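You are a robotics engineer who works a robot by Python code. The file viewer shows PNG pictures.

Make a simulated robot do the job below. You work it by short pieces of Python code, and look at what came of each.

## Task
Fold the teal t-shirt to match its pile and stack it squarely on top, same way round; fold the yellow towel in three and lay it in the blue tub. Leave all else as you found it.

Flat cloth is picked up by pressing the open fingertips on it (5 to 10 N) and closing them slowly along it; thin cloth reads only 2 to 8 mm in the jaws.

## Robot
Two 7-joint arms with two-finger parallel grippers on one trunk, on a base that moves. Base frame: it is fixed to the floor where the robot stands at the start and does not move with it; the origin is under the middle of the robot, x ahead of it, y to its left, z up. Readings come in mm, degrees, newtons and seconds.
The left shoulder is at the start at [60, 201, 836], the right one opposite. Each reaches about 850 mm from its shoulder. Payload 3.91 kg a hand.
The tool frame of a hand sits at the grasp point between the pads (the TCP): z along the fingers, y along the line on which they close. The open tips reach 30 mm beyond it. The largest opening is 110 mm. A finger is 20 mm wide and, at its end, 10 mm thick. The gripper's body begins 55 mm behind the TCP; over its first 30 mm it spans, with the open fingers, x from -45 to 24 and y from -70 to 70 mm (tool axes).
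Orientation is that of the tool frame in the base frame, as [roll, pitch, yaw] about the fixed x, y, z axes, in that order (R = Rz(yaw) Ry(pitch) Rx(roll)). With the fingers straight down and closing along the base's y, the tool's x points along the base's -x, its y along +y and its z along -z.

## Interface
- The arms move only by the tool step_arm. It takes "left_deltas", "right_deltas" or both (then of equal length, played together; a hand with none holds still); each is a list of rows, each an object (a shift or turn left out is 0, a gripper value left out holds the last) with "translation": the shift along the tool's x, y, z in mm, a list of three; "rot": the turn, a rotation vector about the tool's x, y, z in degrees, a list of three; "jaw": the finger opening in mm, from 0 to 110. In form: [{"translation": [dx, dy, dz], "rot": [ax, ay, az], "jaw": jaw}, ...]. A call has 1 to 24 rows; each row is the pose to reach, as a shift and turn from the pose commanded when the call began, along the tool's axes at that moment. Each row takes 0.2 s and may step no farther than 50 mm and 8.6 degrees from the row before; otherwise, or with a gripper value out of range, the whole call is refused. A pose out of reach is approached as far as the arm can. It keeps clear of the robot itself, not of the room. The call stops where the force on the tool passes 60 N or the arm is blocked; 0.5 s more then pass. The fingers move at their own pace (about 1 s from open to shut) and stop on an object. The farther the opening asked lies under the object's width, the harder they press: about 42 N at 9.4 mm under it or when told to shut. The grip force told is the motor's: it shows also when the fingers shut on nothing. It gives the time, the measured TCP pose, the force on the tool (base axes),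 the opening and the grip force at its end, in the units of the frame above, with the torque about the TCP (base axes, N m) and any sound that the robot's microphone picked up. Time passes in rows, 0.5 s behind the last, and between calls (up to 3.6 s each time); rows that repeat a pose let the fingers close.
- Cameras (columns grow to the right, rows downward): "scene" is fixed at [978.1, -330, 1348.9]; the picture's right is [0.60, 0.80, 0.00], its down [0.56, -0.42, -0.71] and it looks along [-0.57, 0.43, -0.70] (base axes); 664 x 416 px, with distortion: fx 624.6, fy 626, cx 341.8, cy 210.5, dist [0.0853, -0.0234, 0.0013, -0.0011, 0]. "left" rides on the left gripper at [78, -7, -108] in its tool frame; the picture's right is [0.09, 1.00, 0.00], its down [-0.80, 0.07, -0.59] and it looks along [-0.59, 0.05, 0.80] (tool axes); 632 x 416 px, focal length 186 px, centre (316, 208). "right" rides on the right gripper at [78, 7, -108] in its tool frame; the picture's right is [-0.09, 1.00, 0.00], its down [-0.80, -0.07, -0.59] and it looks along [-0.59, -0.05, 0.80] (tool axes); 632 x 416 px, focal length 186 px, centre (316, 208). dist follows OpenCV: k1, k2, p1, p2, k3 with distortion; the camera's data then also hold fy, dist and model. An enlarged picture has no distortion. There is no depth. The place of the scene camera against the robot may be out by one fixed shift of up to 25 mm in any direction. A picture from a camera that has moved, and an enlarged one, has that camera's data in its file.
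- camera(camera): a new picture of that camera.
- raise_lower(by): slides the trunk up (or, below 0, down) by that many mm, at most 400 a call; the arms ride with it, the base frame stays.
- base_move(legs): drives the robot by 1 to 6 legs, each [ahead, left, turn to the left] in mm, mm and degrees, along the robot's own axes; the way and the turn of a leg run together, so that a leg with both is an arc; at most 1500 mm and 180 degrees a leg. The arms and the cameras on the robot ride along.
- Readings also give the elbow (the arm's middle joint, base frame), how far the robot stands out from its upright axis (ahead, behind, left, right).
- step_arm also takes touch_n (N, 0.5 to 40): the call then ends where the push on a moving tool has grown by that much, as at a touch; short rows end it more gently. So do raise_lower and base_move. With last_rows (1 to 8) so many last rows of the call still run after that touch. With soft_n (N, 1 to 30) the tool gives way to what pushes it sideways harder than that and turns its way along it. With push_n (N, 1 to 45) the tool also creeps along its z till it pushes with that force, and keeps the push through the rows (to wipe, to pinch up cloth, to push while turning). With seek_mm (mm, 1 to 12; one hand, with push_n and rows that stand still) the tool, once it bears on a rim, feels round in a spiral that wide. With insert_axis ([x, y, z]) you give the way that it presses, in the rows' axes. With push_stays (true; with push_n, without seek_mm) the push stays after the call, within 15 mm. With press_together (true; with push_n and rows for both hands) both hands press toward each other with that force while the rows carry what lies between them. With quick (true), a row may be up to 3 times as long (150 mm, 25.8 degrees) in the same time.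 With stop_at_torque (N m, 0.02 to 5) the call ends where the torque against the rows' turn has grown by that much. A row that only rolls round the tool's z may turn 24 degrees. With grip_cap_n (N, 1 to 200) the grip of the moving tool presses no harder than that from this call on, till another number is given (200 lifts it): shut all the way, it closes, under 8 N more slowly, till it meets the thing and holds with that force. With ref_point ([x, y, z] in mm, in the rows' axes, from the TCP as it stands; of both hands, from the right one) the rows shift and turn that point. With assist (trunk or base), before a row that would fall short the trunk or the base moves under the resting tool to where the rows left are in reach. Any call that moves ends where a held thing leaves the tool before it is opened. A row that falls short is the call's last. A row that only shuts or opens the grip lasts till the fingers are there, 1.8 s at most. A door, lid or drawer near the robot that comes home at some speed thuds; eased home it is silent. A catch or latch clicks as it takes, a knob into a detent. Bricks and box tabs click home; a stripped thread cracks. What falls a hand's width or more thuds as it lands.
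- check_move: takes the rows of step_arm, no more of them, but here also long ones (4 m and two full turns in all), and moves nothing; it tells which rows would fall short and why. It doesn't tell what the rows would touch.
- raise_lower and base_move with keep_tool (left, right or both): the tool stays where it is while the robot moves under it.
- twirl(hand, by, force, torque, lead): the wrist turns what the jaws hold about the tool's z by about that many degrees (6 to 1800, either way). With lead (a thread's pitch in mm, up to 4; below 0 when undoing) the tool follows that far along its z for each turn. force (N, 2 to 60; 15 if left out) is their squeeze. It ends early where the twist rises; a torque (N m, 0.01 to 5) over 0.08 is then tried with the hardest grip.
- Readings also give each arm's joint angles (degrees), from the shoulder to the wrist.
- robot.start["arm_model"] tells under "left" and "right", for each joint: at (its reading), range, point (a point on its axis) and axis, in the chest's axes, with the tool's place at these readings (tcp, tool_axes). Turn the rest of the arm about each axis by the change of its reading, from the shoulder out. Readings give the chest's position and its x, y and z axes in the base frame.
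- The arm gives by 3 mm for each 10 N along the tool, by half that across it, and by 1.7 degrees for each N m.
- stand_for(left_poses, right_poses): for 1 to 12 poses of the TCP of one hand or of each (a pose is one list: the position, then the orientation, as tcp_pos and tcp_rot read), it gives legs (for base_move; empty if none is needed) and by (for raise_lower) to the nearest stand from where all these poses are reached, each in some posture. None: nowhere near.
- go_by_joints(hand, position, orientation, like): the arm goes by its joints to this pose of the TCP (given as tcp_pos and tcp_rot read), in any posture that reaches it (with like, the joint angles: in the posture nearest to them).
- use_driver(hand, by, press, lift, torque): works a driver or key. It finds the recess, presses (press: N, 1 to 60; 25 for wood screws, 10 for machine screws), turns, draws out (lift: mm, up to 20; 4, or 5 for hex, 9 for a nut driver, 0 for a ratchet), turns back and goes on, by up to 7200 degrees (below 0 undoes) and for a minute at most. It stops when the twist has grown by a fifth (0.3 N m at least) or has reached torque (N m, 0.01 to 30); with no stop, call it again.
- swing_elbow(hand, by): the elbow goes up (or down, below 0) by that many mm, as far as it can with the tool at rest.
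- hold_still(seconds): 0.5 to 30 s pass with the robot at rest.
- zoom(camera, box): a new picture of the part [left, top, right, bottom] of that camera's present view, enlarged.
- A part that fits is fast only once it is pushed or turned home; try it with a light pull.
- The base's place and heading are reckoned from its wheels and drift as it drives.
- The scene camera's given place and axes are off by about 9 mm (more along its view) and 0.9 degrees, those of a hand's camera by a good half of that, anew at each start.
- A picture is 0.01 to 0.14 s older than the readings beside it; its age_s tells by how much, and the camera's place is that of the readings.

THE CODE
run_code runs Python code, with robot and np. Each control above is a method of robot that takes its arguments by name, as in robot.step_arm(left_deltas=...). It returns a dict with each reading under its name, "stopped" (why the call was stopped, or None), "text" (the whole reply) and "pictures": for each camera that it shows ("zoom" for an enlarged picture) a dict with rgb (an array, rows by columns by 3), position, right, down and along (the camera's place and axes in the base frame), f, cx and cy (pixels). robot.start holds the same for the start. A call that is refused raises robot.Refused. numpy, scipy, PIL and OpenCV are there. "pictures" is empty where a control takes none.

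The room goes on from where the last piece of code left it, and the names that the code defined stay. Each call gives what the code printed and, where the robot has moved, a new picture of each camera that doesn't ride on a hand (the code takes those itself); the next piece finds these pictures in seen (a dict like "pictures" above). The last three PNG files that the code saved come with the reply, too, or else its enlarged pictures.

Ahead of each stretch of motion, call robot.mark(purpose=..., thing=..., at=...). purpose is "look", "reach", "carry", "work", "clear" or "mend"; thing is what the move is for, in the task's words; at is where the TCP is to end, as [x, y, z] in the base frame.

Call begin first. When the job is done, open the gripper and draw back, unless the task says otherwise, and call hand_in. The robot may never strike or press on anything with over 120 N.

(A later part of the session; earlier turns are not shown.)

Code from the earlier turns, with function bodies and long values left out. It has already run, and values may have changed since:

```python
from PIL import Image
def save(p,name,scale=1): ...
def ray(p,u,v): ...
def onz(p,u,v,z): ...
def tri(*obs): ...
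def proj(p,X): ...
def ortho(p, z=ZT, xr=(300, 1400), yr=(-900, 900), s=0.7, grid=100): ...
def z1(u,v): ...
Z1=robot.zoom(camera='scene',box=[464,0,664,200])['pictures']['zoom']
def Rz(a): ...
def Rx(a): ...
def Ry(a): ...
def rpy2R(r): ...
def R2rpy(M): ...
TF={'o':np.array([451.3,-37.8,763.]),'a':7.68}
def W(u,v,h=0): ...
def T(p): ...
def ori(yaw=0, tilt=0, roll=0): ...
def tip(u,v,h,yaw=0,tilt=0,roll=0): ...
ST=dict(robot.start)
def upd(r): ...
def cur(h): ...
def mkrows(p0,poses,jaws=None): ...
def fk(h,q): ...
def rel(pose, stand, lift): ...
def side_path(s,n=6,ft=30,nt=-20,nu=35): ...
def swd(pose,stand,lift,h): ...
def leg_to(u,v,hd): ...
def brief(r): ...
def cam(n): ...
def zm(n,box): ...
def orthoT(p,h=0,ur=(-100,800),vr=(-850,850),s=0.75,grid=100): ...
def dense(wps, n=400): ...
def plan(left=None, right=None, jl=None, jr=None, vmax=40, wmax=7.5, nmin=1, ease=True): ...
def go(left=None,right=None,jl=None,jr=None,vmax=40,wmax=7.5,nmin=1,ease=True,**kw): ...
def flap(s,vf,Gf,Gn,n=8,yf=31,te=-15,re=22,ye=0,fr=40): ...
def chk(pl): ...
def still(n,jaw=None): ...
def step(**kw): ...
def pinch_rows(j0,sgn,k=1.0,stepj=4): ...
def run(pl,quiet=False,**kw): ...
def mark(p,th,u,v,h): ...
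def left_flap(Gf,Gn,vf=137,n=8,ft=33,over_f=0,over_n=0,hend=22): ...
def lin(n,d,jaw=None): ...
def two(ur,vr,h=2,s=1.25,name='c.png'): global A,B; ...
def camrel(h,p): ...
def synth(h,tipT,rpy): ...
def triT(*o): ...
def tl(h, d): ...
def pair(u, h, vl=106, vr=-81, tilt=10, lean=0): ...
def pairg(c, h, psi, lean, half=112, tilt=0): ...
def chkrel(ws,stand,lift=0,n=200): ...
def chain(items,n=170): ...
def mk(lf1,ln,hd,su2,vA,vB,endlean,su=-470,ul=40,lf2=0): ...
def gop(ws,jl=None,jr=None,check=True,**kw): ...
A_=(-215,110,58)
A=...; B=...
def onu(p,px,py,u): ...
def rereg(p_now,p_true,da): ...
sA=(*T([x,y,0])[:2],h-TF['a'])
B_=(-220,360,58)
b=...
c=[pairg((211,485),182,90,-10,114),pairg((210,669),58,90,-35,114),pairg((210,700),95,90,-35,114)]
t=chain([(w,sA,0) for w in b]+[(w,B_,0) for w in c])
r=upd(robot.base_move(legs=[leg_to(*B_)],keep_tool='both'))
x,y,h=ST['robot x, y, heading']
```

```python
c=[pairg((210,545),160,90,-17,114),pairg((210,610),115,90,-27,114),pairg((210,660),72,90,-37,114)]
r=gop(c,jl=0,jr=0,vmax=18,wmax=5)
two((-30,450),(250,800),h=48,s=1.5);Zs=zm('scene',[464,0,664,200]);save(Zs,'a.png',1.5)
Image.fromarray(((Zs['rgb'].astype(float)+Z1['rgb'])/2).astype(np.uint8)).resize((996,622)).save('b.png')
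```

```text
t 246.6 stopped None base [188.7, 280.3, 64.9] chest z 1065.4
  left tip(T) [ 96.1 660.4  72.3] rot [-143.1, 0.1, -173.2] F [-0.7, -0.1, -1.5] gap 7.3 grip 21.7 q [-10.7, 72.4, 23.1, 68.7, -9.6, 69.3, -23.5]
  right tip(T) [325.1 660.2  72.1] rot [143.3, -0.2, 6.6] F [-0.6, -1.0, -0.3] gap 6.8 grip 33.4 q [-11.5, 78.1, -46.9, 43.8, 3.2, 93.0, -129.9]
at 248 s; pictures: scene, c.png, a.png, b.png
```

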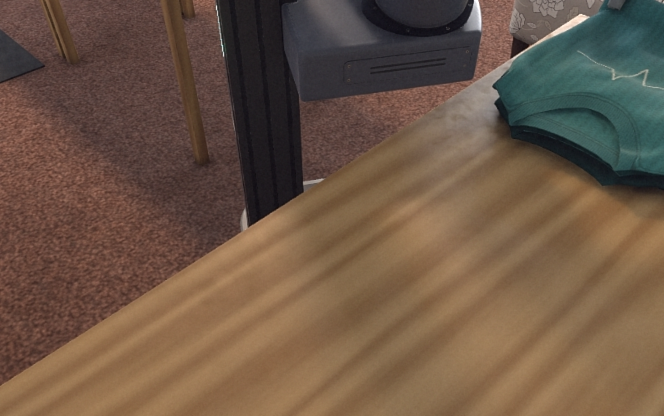

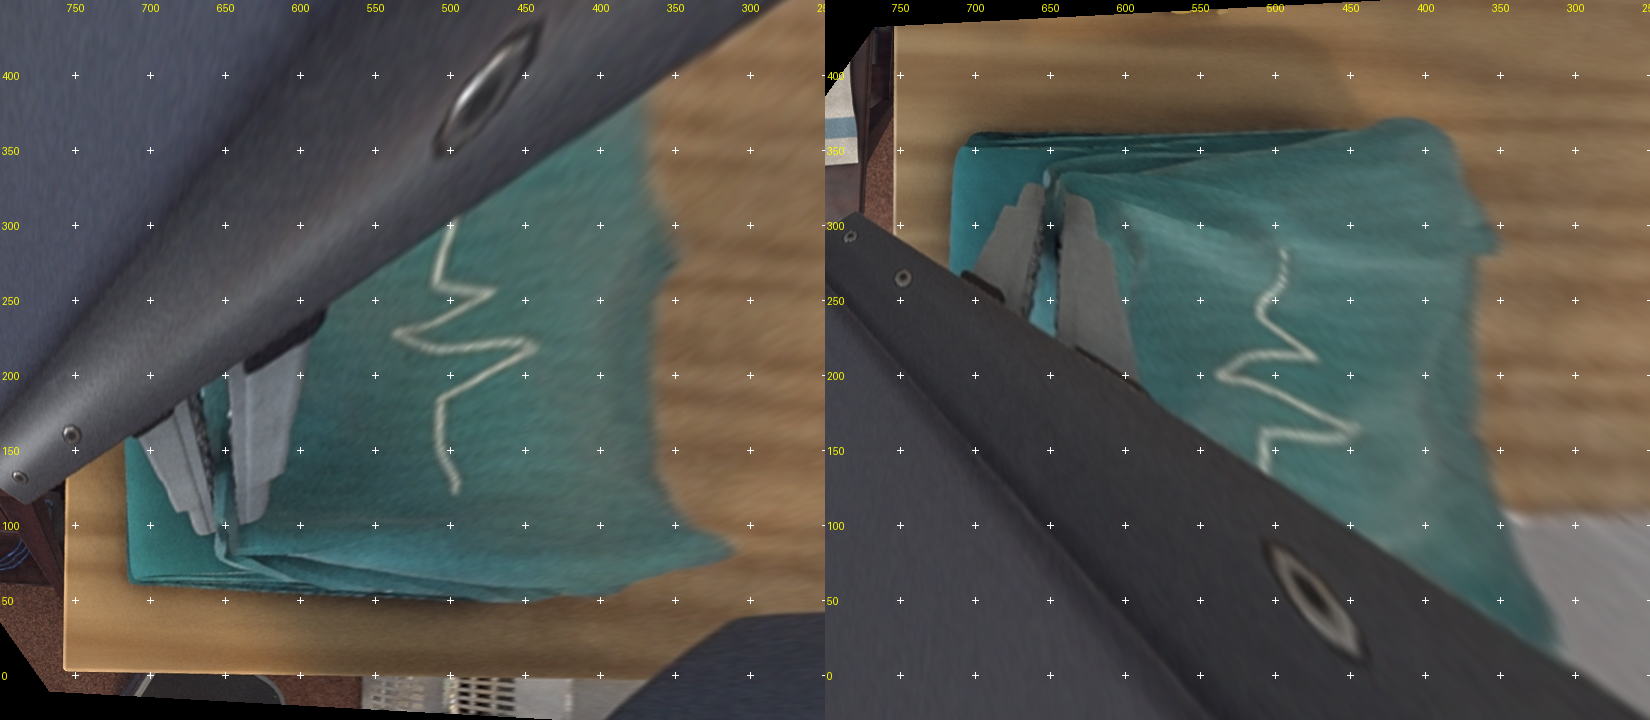

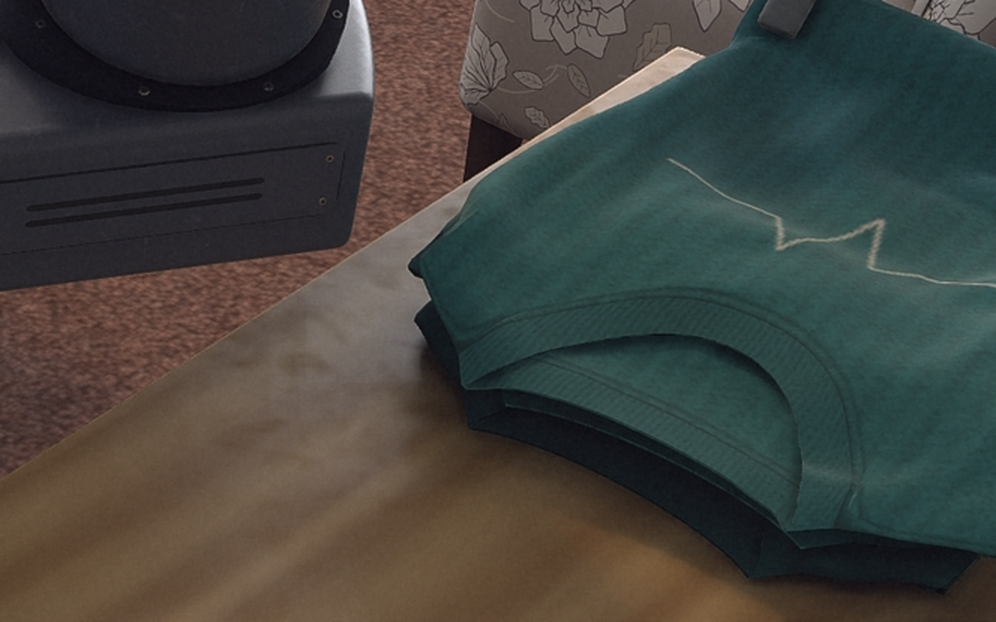

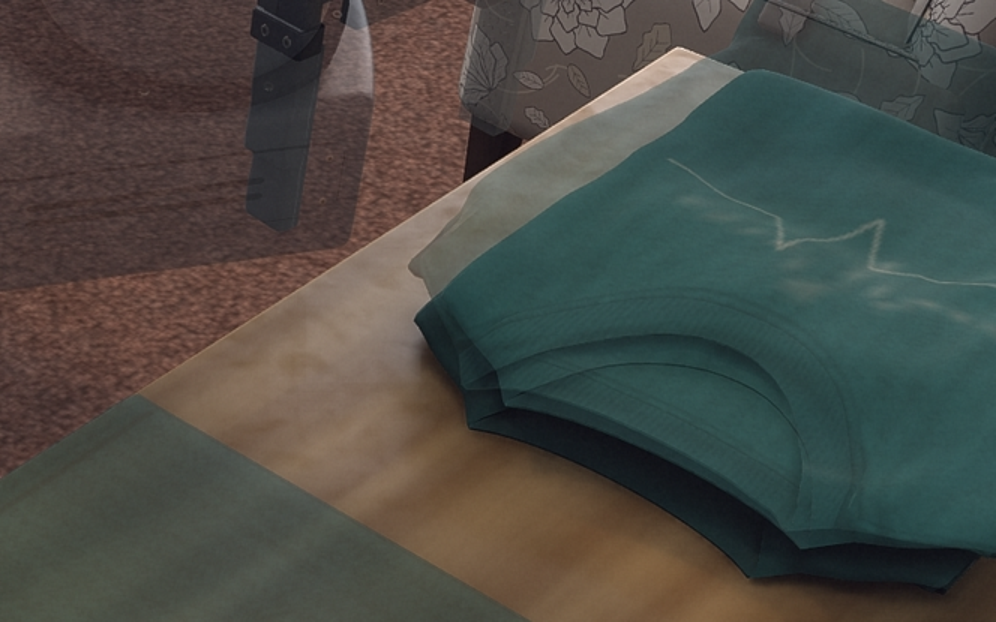

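```python
r=upd(robot.hold_still(seconds=0.5)) if False else None
c=[pairg((210,673),57,90,-42,114)]
r=gop(c,jl=0,jr=0,vmax=8,wmax=3)
if r and not r['stopped']:
    mark('clear','folded teal t-shirt',324,740,150)
    js=[{'jaw':14},{'jaw':19},{'jaw':19}]
    r=step(left_deltas=js,right_deltas=js)
    r=gop([pairg((210,700),80,90,-42,114),pairg((210,722),112,90,-36,114),pairg((210,690),230,90,-12,114)],jl=[19,24,30],jr=[19,24,30],vmax=22)
    two((-30,450),(250,800),h=55,s=1.5);Zs=zm('scene',[464,0,664,200]);save(Zs,'a.png',1.5);save(B,'b.png',1.5)
```

```text
t 253.0 stopped None base [188.7, 280.3, 64.9] chest z 1065.5
  left tip(T) [ 96.4 673.   56.6] rot [-137.7, -0.1, -173.3] F [-0.5, -0.3, -1.2] gap 7.3 grip 21.8 q [-7.8, 77.5, 23.9, 62.1, -8.0, 74.5, -27.3]
  right tip(T) [324.2 673.4  56.5] rot [137.6, 0.1, 6.9] F [-0.5, -1.5, 0.0] gap 6.8 grip 33.8 q [-6.6, 86.6, -46.8, 27.6, 2.0, 104.2, -128.5]
NOTE ['left_mean force: [-0.73, 0.42, -1.48]', 'right_mean force: [-0.65, -1.0, -0.46]']
t 263.4 stopped None base [188.7, 280.3, 64.9] chest z 1065.4
  left tip(T) [ 96.9 672.6  57.2] rot [-137.8, 0.0, -173.3] F [-0.9, 0.4, -1.5] gap 19.4 grip 0.4 q [-7.9, 77.4, 23.9, 62.3, -8.0, 74.3, -27.2]
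  right tip(T) [323.6 673.3  56.6] rot [137.6, 0.2, 6.9] F [-0.7, -0.9, -0.5] gap 18.9 grip 0.4 q [-6.7, 86.6, -46.8, 27.7, 2.0, 104.3, -128.5]
NOT RUN right hand would fall short: row 3, 4 (row 3: joint 6 at its end (1 is at the shoulder); short by 22.0 mm and 2.0 degrees; another posture of the arm reaches the last pose; with assist the robot looks for a place from which the rows are in reach)
at 263 s; pictures: scene, c.png, a.png, b.png
```

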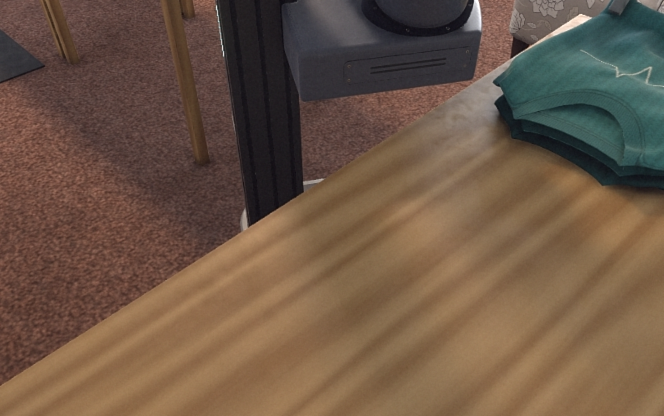

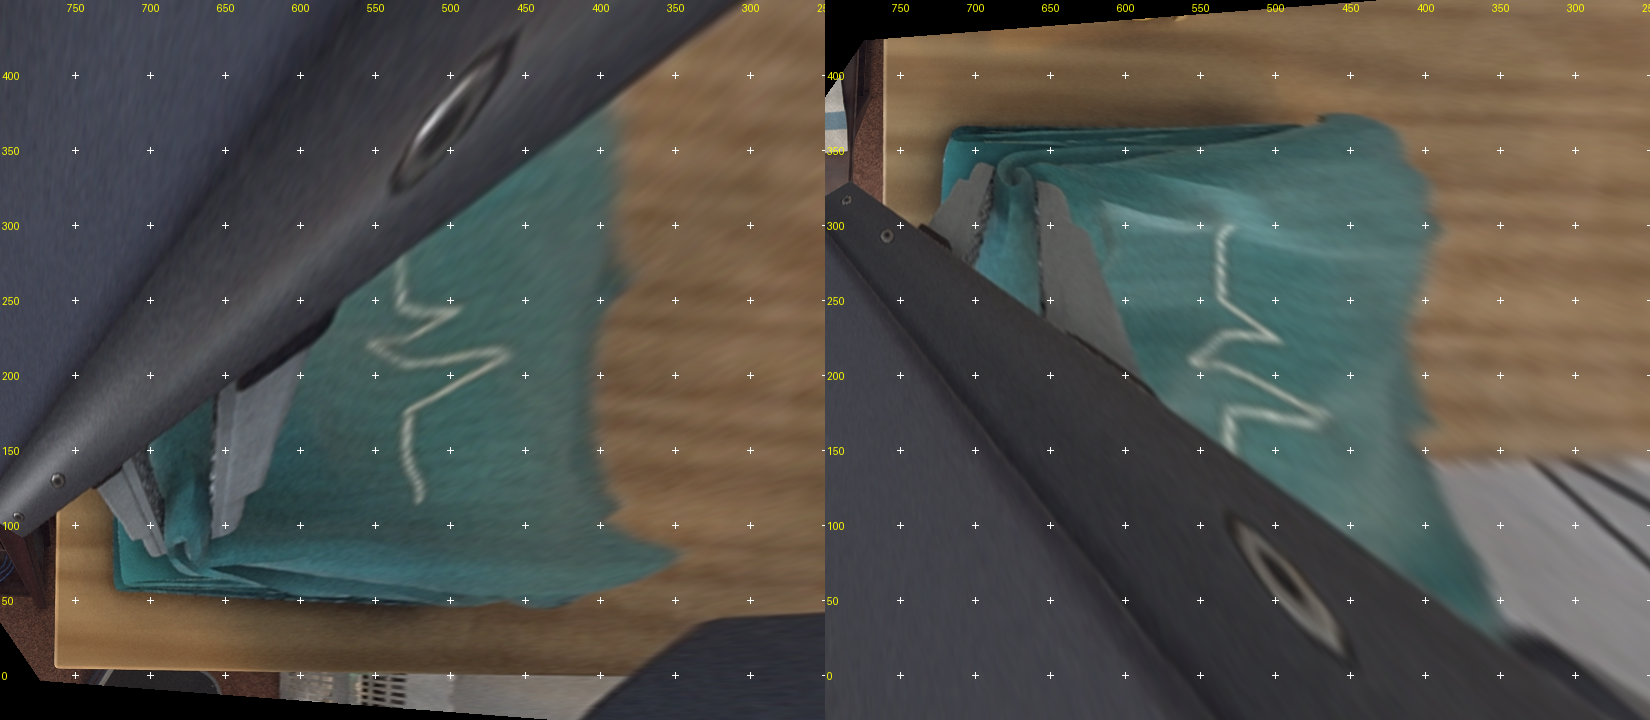

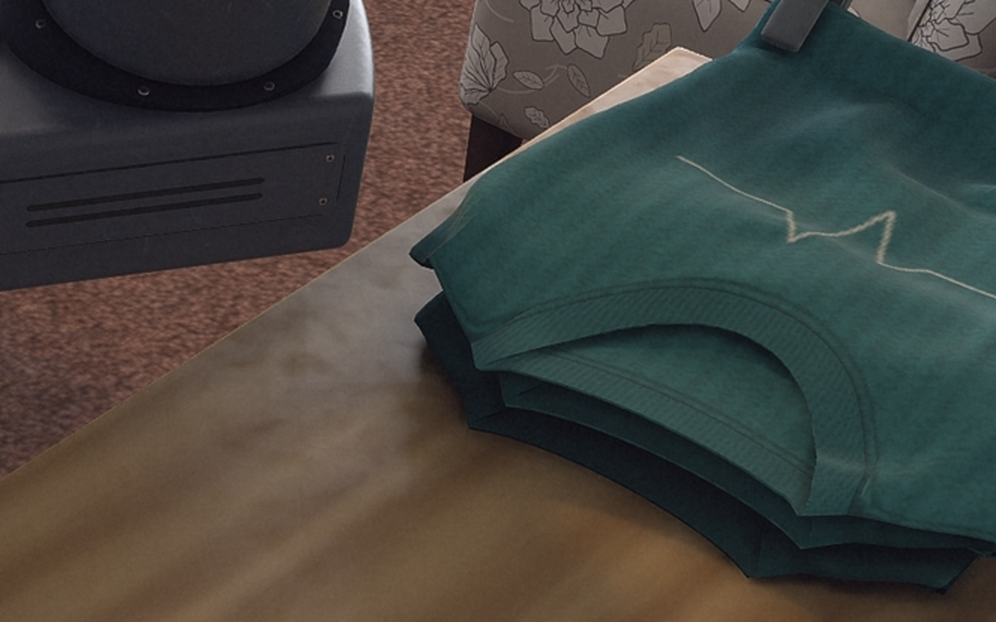

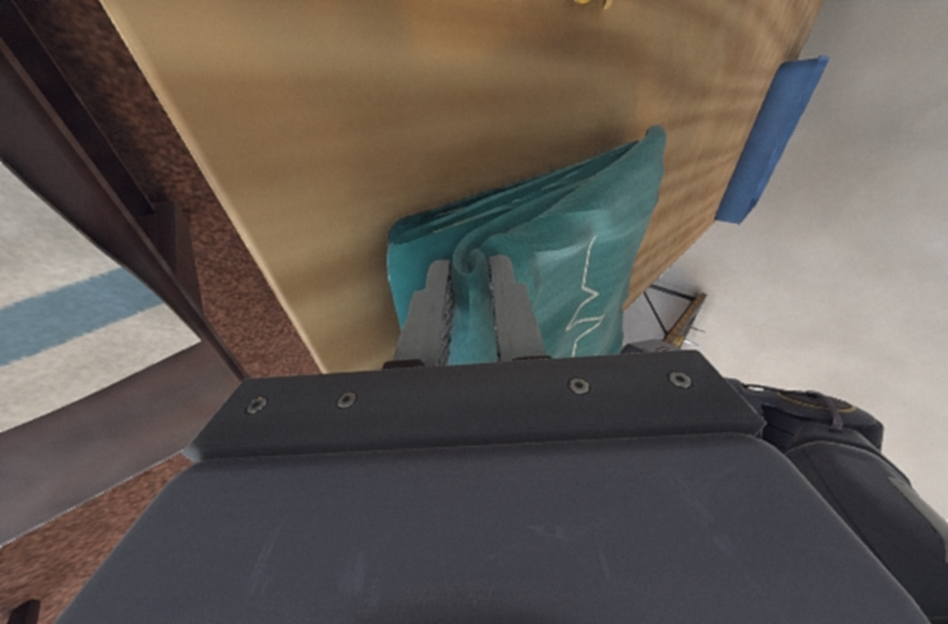

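```python
r=gop([pairg((210,692),72,90,-37,114),pairg((210,714),102,90,-30,114),pairg((210,712),140,90,-20,114),pairg((215,640),250,80,0,125)],jl=[26,32,36,40],jr=[26,32,36,40],vmax=22)
two((-30,450),(250,800),h=55,s=1.5);Zs=zm('scene',[464,0,664,200]);save(Zs,'a.png',1.5);save(B,'b.png',1.5)
```

```text
t 266.6 stopped None base [188.7, 280.3, 64.9] chest z 1066.4
  left tip(T) [ 91.8 661.1 249.5] rot [179.7, 0.0, 176.8] F [-0.7, -0.4, -0.3] gap 39.4 grip 0.1 q [-34.4, 46.3, 16.2, 78.1, -26.5, 74.1, -9.7]
  right tip(T) [338.3 617.1 249.9] rot [-179.9, 0.0, -3.1] F [0.0, -0.4, -0.4] gap 38.1 grip 0.1 q [-23.5, 35.6, -51.5, 77.8, 8.9, 70.7, -134.7]
at 267 s; pictures: scene, c.png, a.png, b.png
```

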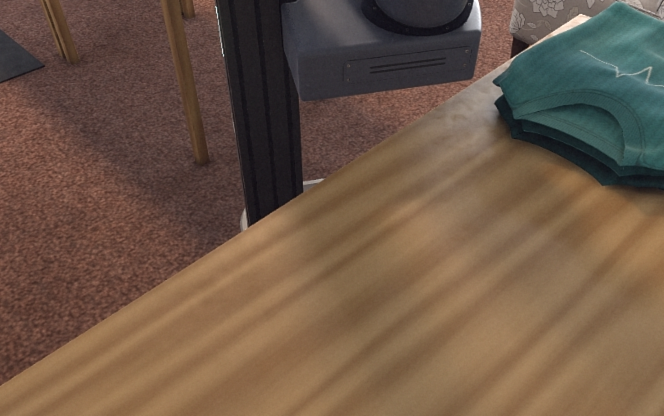

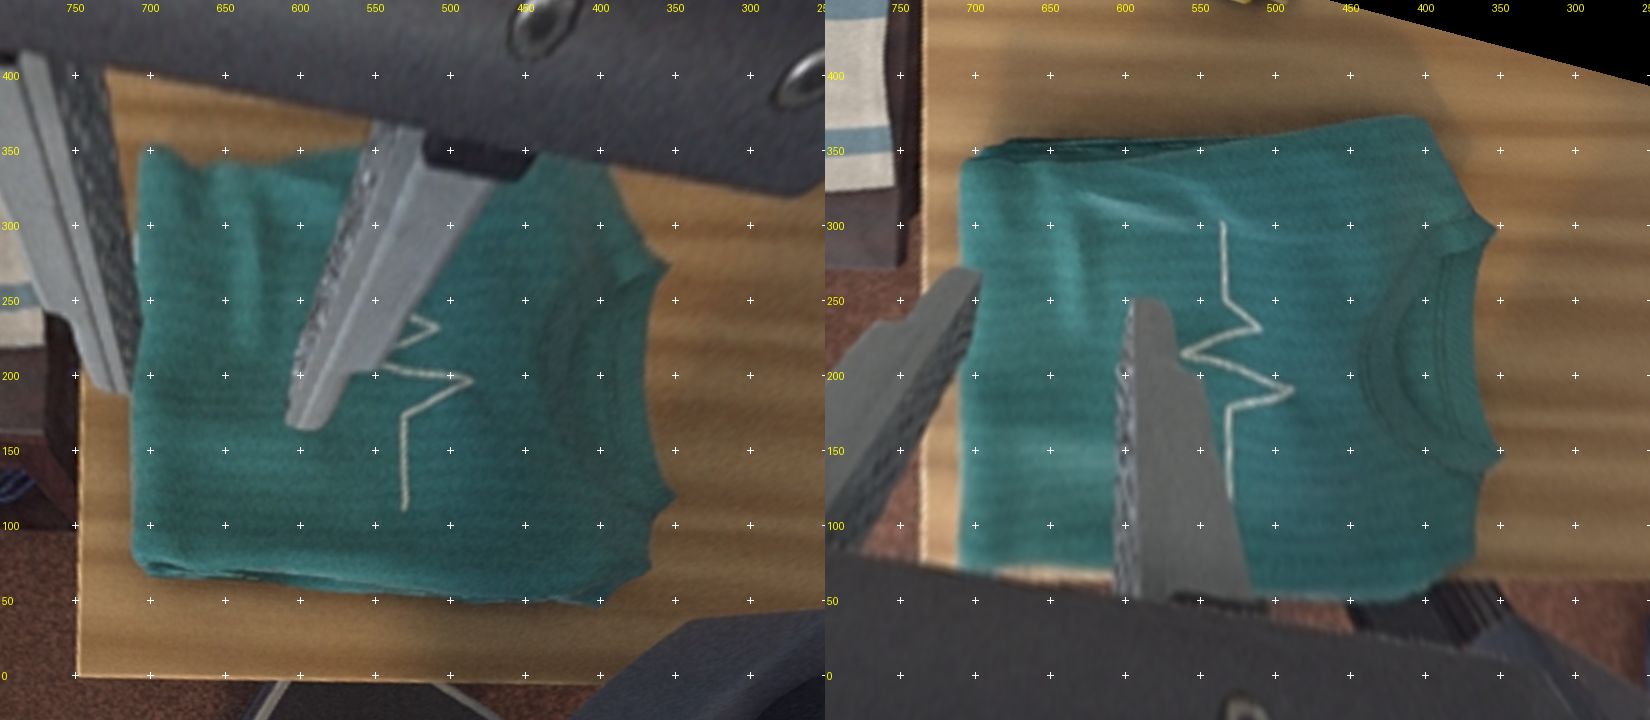

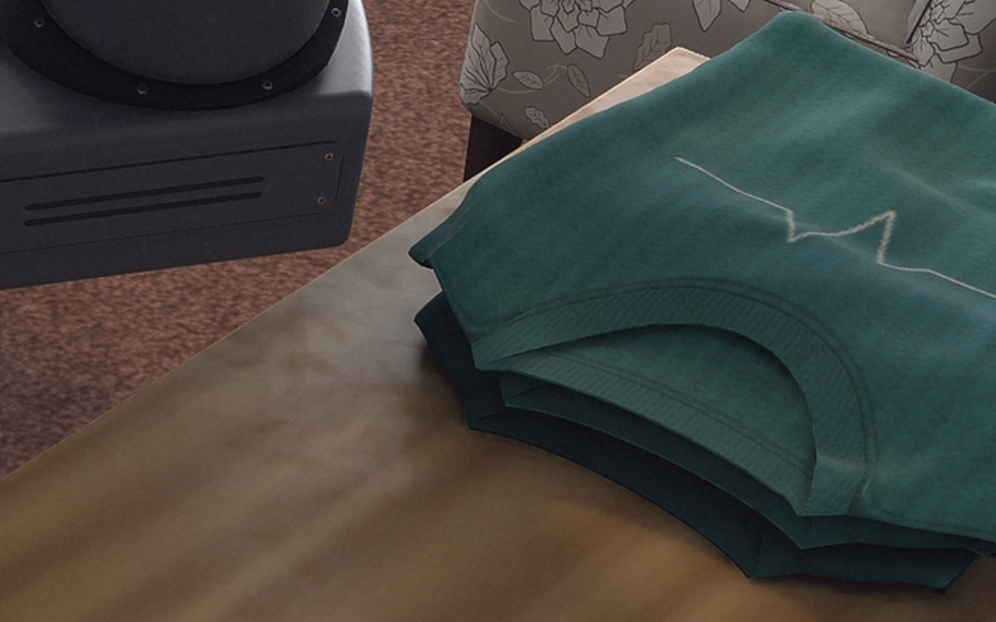

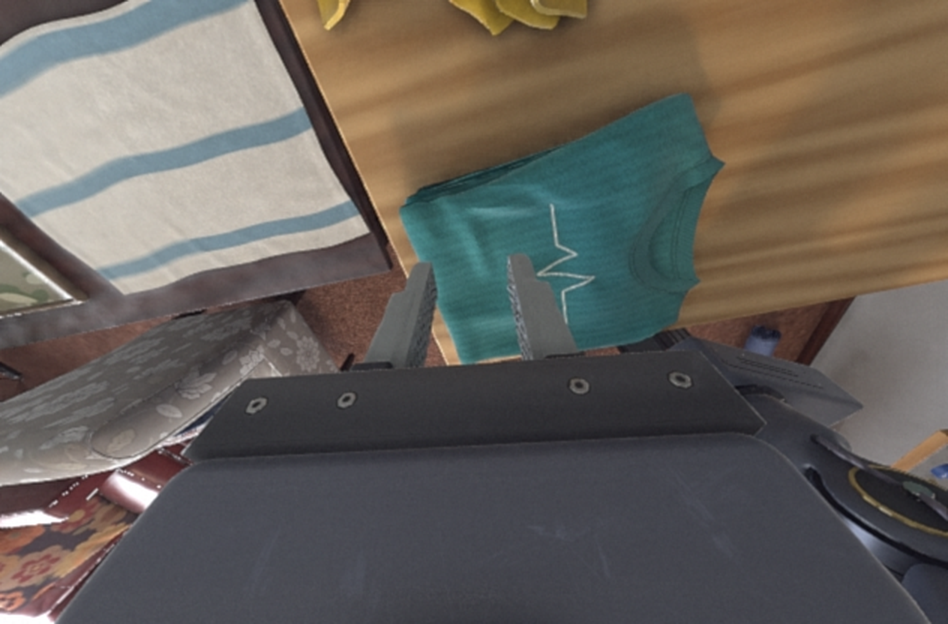

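```python
def boxat(p,pts,m=12,asp=632/416):
    uv=proj(p,np.array([W(*q) for q in pts]))[0];l,t=uv.min(0)-m;r_,b_=uv.max(0)+m
    return [max(0,l),max(0,t),min(p['rgb'].shape[1],r_),min(416,b_)]
ZL=zm('left',boxat(A,[(30,330,40),(30,730,40),(250,330,60),(200,720,60)]));save(ZL,'a.png',2)
ZR=zm('right',boxat(B,[(400,330,40),(390,730,40),(50,330,60),(60,720,60)]));save(ZR,'b.png',2)
PA_,PB_=A,B
```

```text
at 267 s; pictures: a.png, b.png
```

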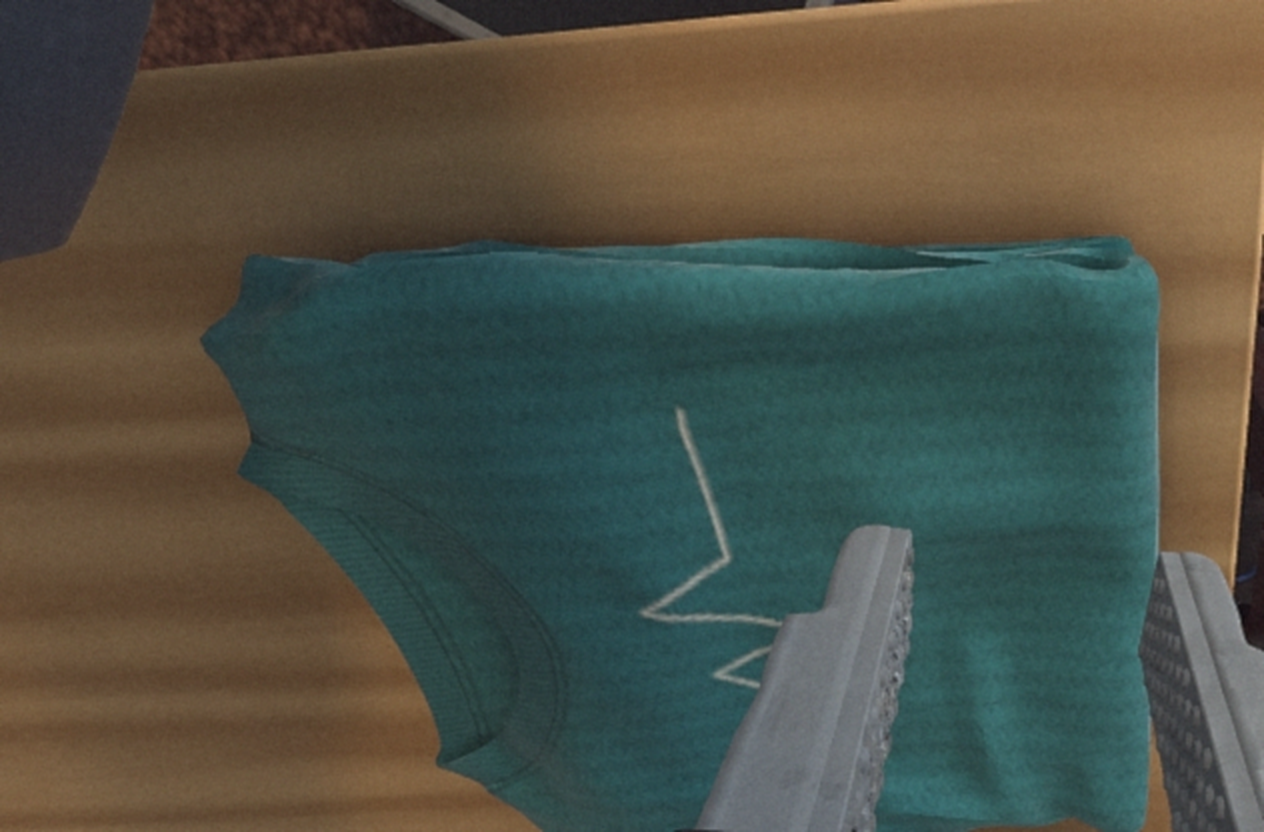

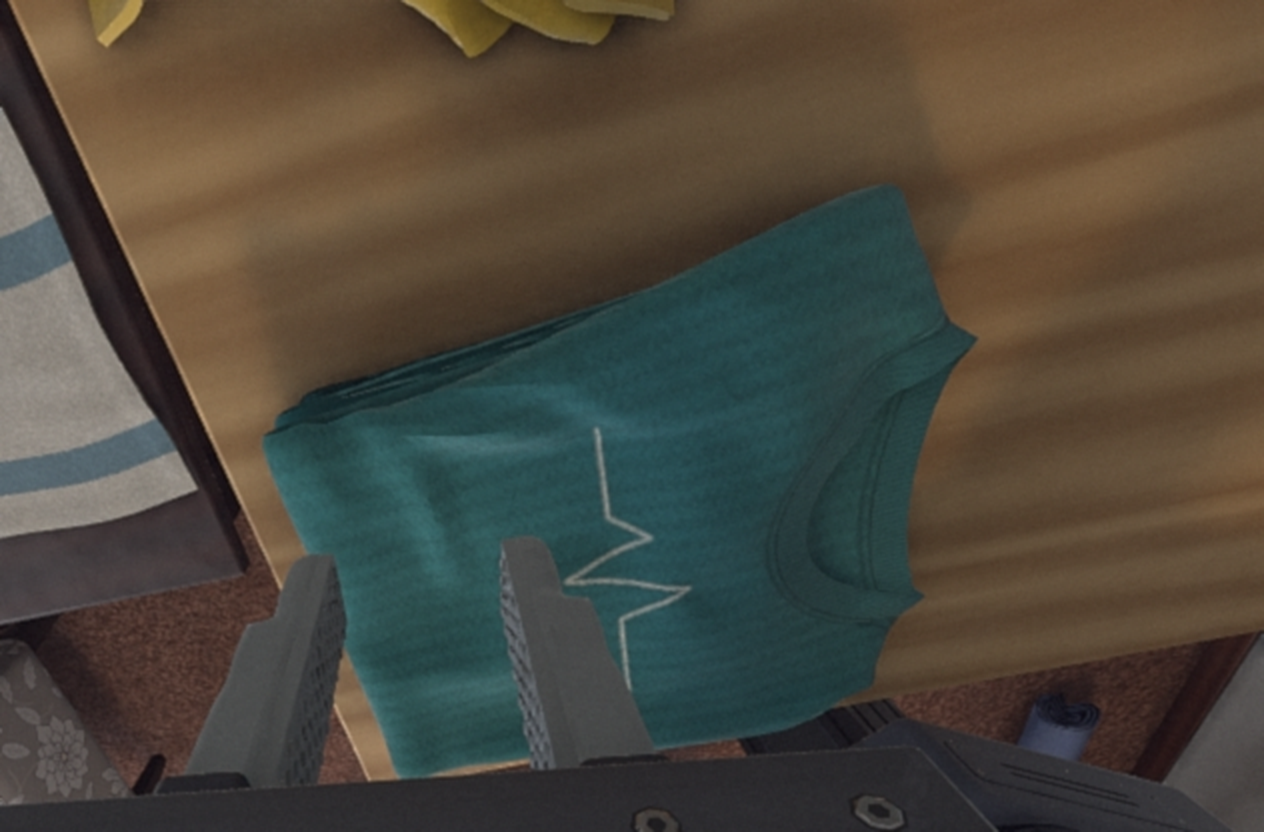

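```python
for n,a_,b_ in (('near neck',(238,472),(922,597)),('far neck',(437,764),(976,340)),('print',(642,612),(690,588)),('print2',(714,677),(652,539)),('near shoulder',(200,342),(872,683))):
    print(n,triT((ZL,a_[0]/2,a_[1]/2),(ZR,b_[0]/2,b_[1]/2)))
for h in (40,55):
    print(h,'near edge',[T(onz(ZL,u/2,v/2,763+h)).round()[:2] for u,v in((246,256),(350,265),(490,241),(620,248),(790,238),(1130,240),(1156,280))])
    print(h,'far edge',[T(onz(ZR,u/2,v/2,763+h)).round()[:2] for u,v in((897,187),(860,188),(760,235),(640,293),(450,388),(266,437),(315,392))])
```

```text
near neck (array([126. , 327.5,  30.5]), [1.5, 1.5])
far neck (array([288.4, 334.5,  32.9]), [1.3, 1.3])
print (array([192.9, 488.7,  59.2]), [0.6, 0.6])
print2 (array([230.8, 509. ,  57.2]), [0.9, 0.9])
near shoulder (array([ 71.8, 360. ,  47.1]), [1.1, 1.1])
40 near edge [array([ 47., 387.]), array([ 53., 423.]), array([ 50., 477.]), array([ 56., 522.]), array([ 58., 583.]), array([ 69., 704.]), array([ 83., 713.])]
40 far edge [array([368., 391.]), array([372., 407.]), array([366., 450.]), array([356., 505.]), array([338., 605.]), array([340., 710.]), array([355., 675.])]
55 near edge [array([ 45., 400.]), array([ 51., 433.]), array([ 48., 485.]), array([ 54., 528.]), array([ 56., 587.]), array([ 67., 702.]), array([ 80., 711.])]
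55 far edge [array([370., 400.]), array([374., 415.]), array([368., 456.]), array([359., 509.]), array([341., 605.]), array([343., 706.]), array([357., 672.])]
at 267 s; pictures: none, as the robot has not moved
```

```python
def chk2(Ls,Rs,jl=None,jr=None,n=190):
    kw={}
    if Ls: kw['left_deltas']=mkrows(cur('left'),Ls,[jl]*len(Ls))
    if Rs: kw['right_deltas']=mkrows(cur('right'),Rs,[jr]*len(Rs))
    return ' | '.join(l[:n] for l in robot.check_move(**kw)['text'].split('\n'))
for tl_,vc,j in ((-20,460,90),(-30,460,90),(-30,470,70),(-35,460,70)):
    Ls=[tip(25,vc+40,130,0,tl_),tip(22,vc,36,0,tl_),tip(55,vc,38,0,tl_)]
    Rs=[tip(400,vc,130,180,-10),tip(398,vc,36,180,-10),tip(365,vc,38,180,-10)]
    print(tl_,vc,j,chk2(Ls,Rs,j,j))
```

```text
-20 460 90 left hand would fall short: row 2, 3 (row 2: the arm would meet the robot's body; short by 21.0 mm and 0.0 degrees; another posture of the arm reaches the last pose; with assist the robot lo
-30 460 90 left hand would fall short: row 2 (row 2: the arm would meet the robot's body; short by 18.0 mm and 0.0 degrees; another posture of the arm reaches the last pose; with assist the robot looks
-30 470 70 every row is in reach
-35 460 70 left hand would fall short: row 2 (row 2: the arm would meet the robot's body; short by 9.0 mm and 0.0 degrees; another posture of the arm reaches the last pose; with assist the robot looks
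at 267 s; pictures: scene
```

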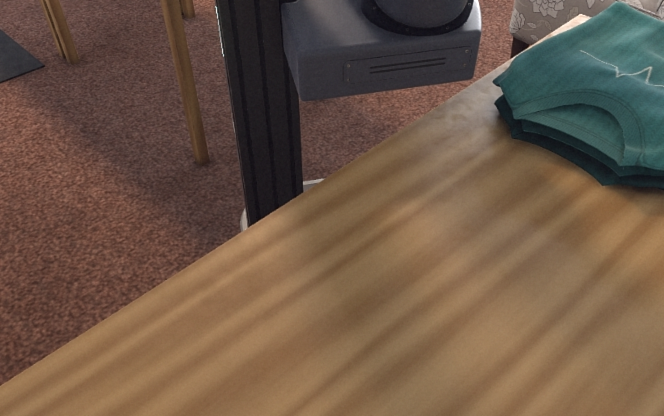

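```python
p=cam('scene'); save(p,'s.png',2)
two((0,450),(300,760),62,2)
```

```text
at 267 s; pictures: s.png, c.png
```

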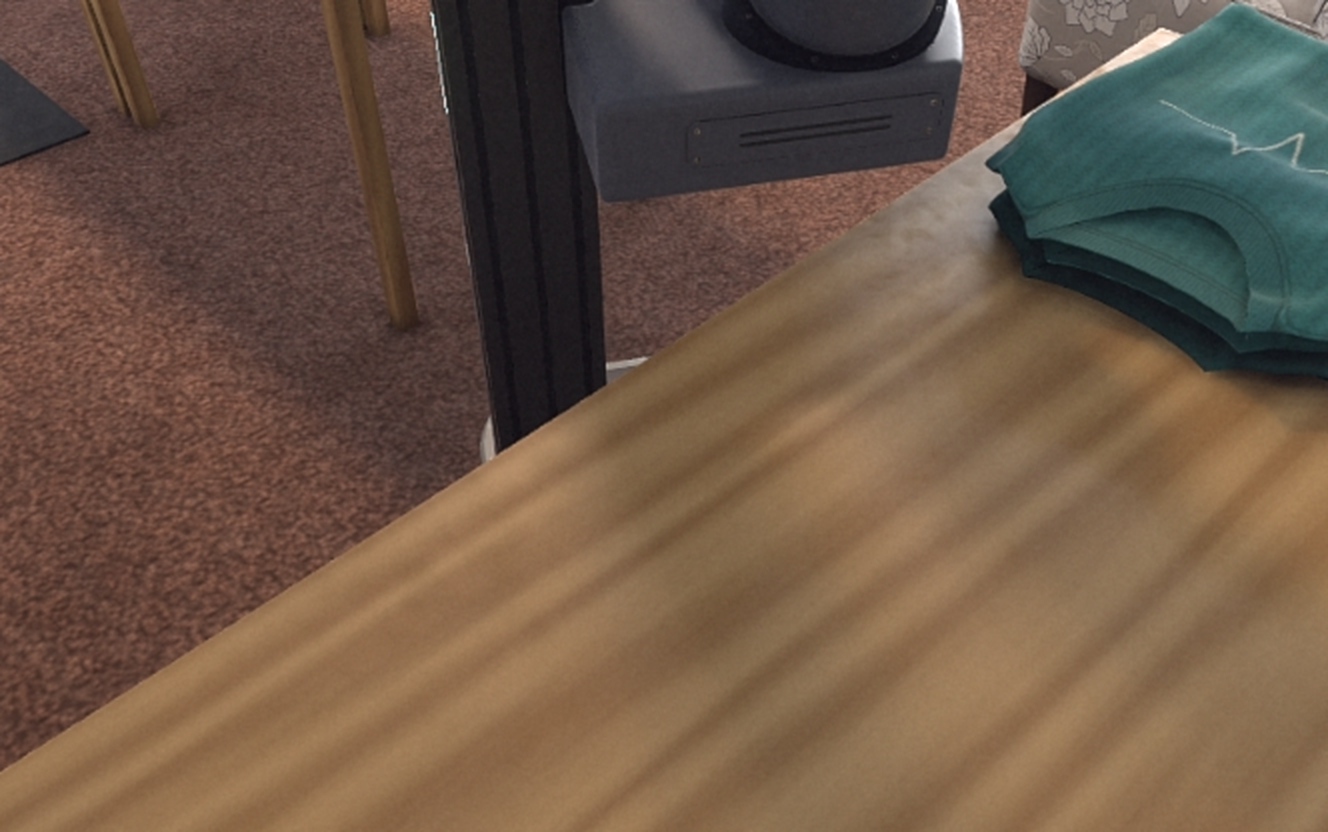

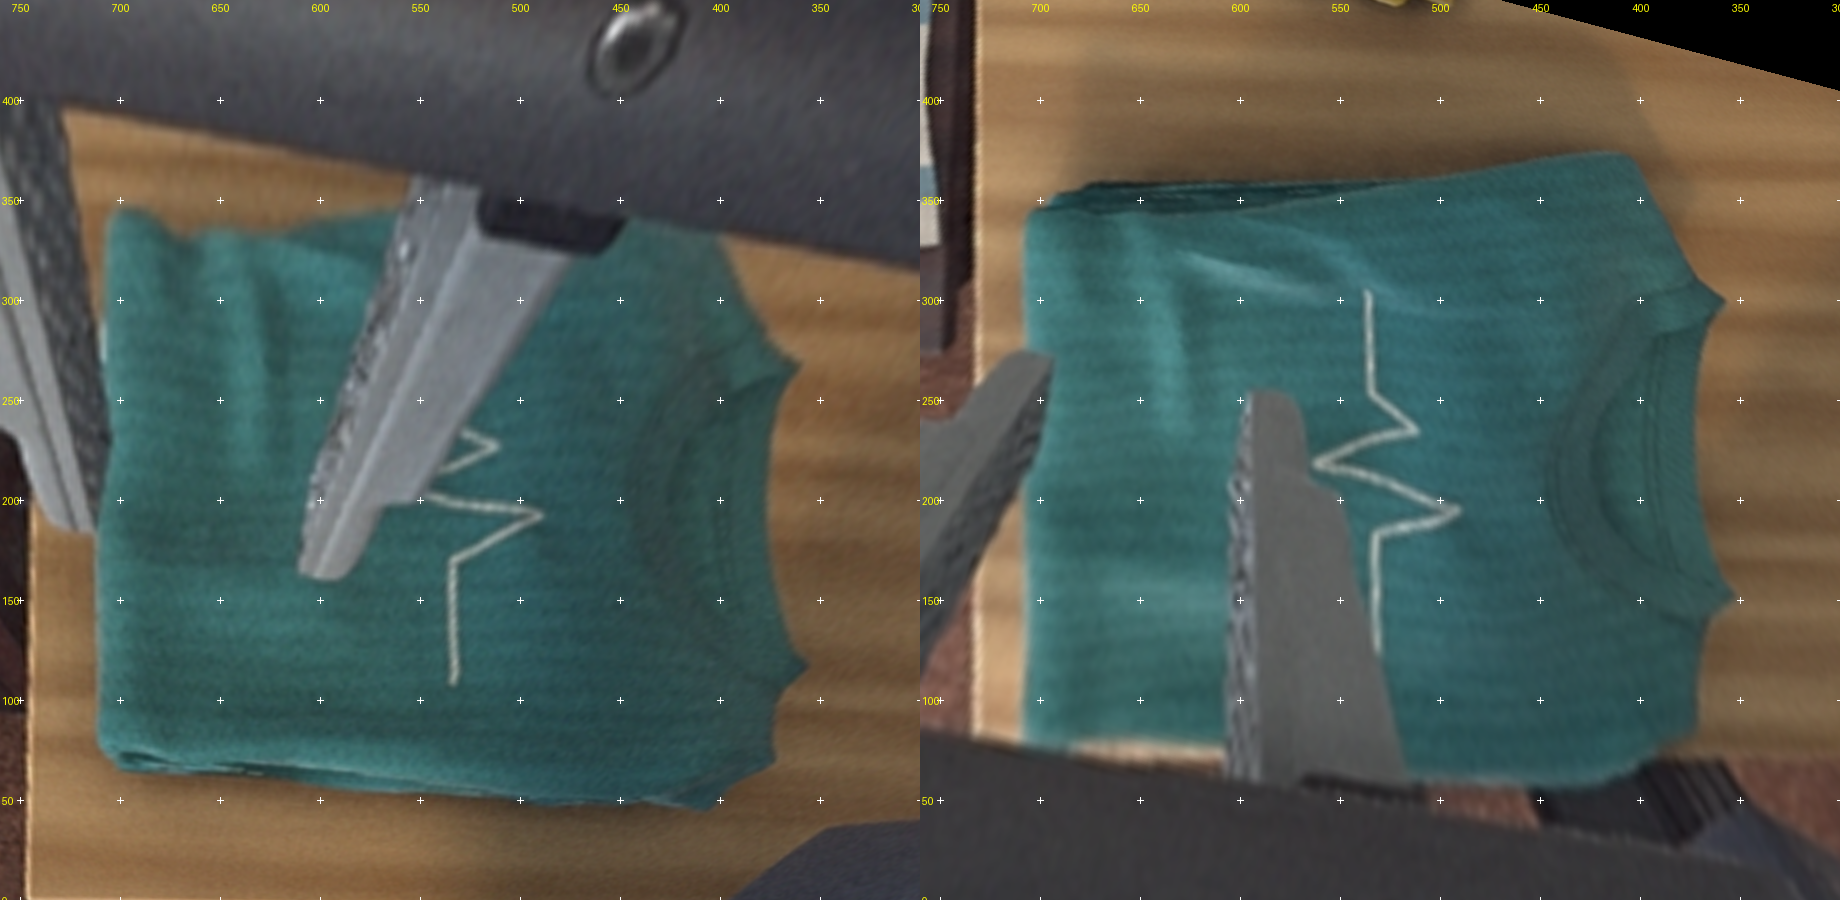

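```python
for vc,tl_,yw in [(470,-30,0),(455,-30,0),(455,-40,0),(455,-35,10),(455,-35,-10),(450,-45,0)]:
    Ls=[tip(25,510,130,yw,tl_),tip(22,vc,36,yw,tl_),tip(55,vc,38,yw,tl_)]
    Rs=[tip(402,470,130,180,-10),tip(400,452,36,180,-10),tip(365,452,38,180,-10)]
    pl=plan(Ls,Rs,jl=65,jr=65)
    print(vc,tl_,yw,chk(pl)[:200])
```

```text
470 -30 0 every row is in reach
455 -30 0 left hand would fall short: row 9 (row 9: the arm would meet the robot's body; short by 25.0 mm and 0.0 degrees; another posture of the arm reaches the last pose; with assist the robot looks for a pla
455 -40 0 every row is in reach
455 -35 10 every row is in reach
455 -35 -10 left hand would fall short: row 9, 10, 11 (row 9: the arm would meet the robot's body; short by 12.0 mm and 0.0 degrees; another posture of the arm reaches the last pose; with assist the robot looks f
450 -45 0 every row is in reach
at 267 s; pictures: scene
```

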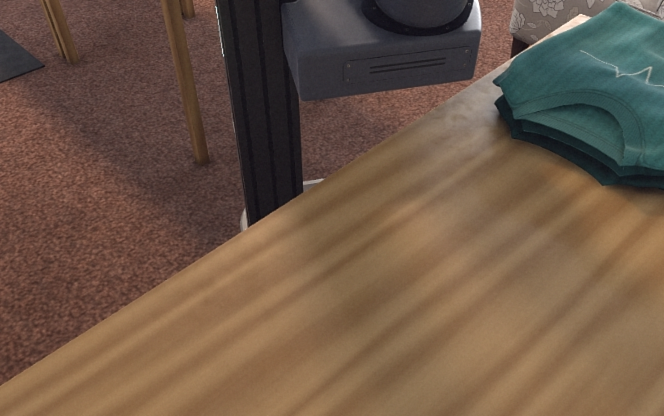

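```python
Ls=[tip(25,510,130,4,-30),tip(22,466,37,4,-30)]
Rs=[tip(402,470,130,180,-10),tip(400,452,37,180,-10)]
pl=plan(Ls+[tip(55,466,39,4,-30)],Rs+[tip(365,452,39,180,-10)],jl=70,jr=70);t=chk(pl);print(t)
if t.startswith('every'):
    mark('reach','teal t-shirt (square its sides on the pile)',22,466,60)
    go(Ls,Rs,jl=70,jr=70)
    A=cam('left');B=cam('right')
    im=Image.new('RGB',(1264,416));im.paste(Image.fromarray(A['rgb']),(0,0));im.paste(Image.fromarray(B['rgb']),(632,0));im=im.resize((1896,624));im.save('c.png')
```

```text
every row is in reach
NOTE ['stops so far: 1', "stopped in row 9 (left hand): the arm was blocked (arm near the robot's body); the commanded pose is now the measured one"]
STOPPED stopped in row 9 (left hand): the arm was blocked (arm near the robot's body); the commanded pose is now the measured one
t 268.8 stopped stopped in row 9 (left hand): the arm was blocked (arm near the robot's body); the commanded pose is now the measured one base [188.5, 280.3, 64.9] chest z 1066.1
  left tip(T) [ 21.  481.1  83. ] rot [179.7, -30.2, -169.1] F [-0.5, 0.8, 0.8] gap 69.4 grip 0.0 q [-50.4, 72.2, 13.7, 80.2, -18.1, 78.1, 21.6]
  right tip(T) [400.4 458.   82. ] rot [179.7, -9.9, 6.9] F [0.0, -0.2, -0.3] gap 70.2 grip 0.2 q [6.1, 33.1, -36.5, 102.6, -2.6, 28.3, -155.1]
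at 269 s; pictures: scene, c.png
```

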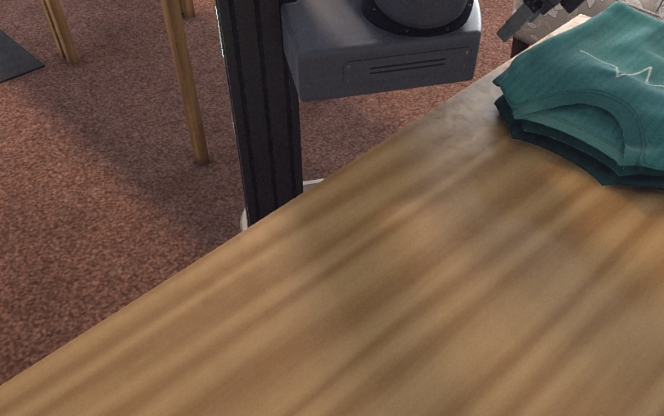

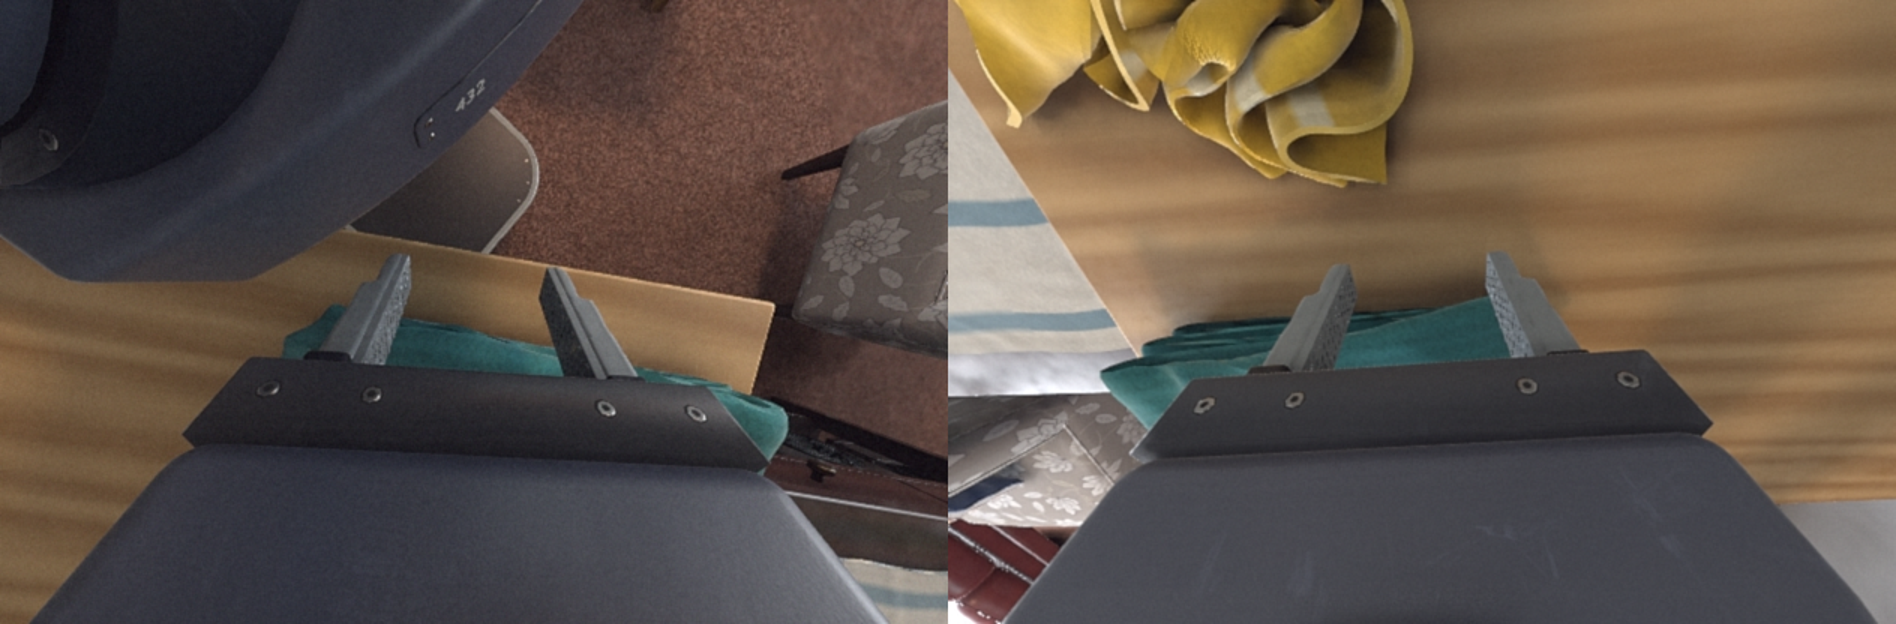

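```python
ZT2=zm('right',[0,0,320,150]);save(ZT2,'z.png',2);RT2=B
print(ZT2['rgb'].shape,T(ZT2['position']))
Ls=[tip(22,466,37,4,-30),tip(55,466,39,4,-30)];Rs=[tip(400,452,37,180,-10),tip(365,452,39,180,-10)]
for back in (40,60):
    st=(-222-back*np.cos(np.radians(58)),359-back*np.sin(np.radians(58)),58)
    print(back,chkrel([(cur('left'),cur('right'))]+list(zip(Ls,Rs)),st,0))
```

```text
(416, 632, 3) [453.63337734 451.69857332 231.7       ]
40 every row is in reach
60 every row is in reach
at 269 s; pictures: scene, z.png
```

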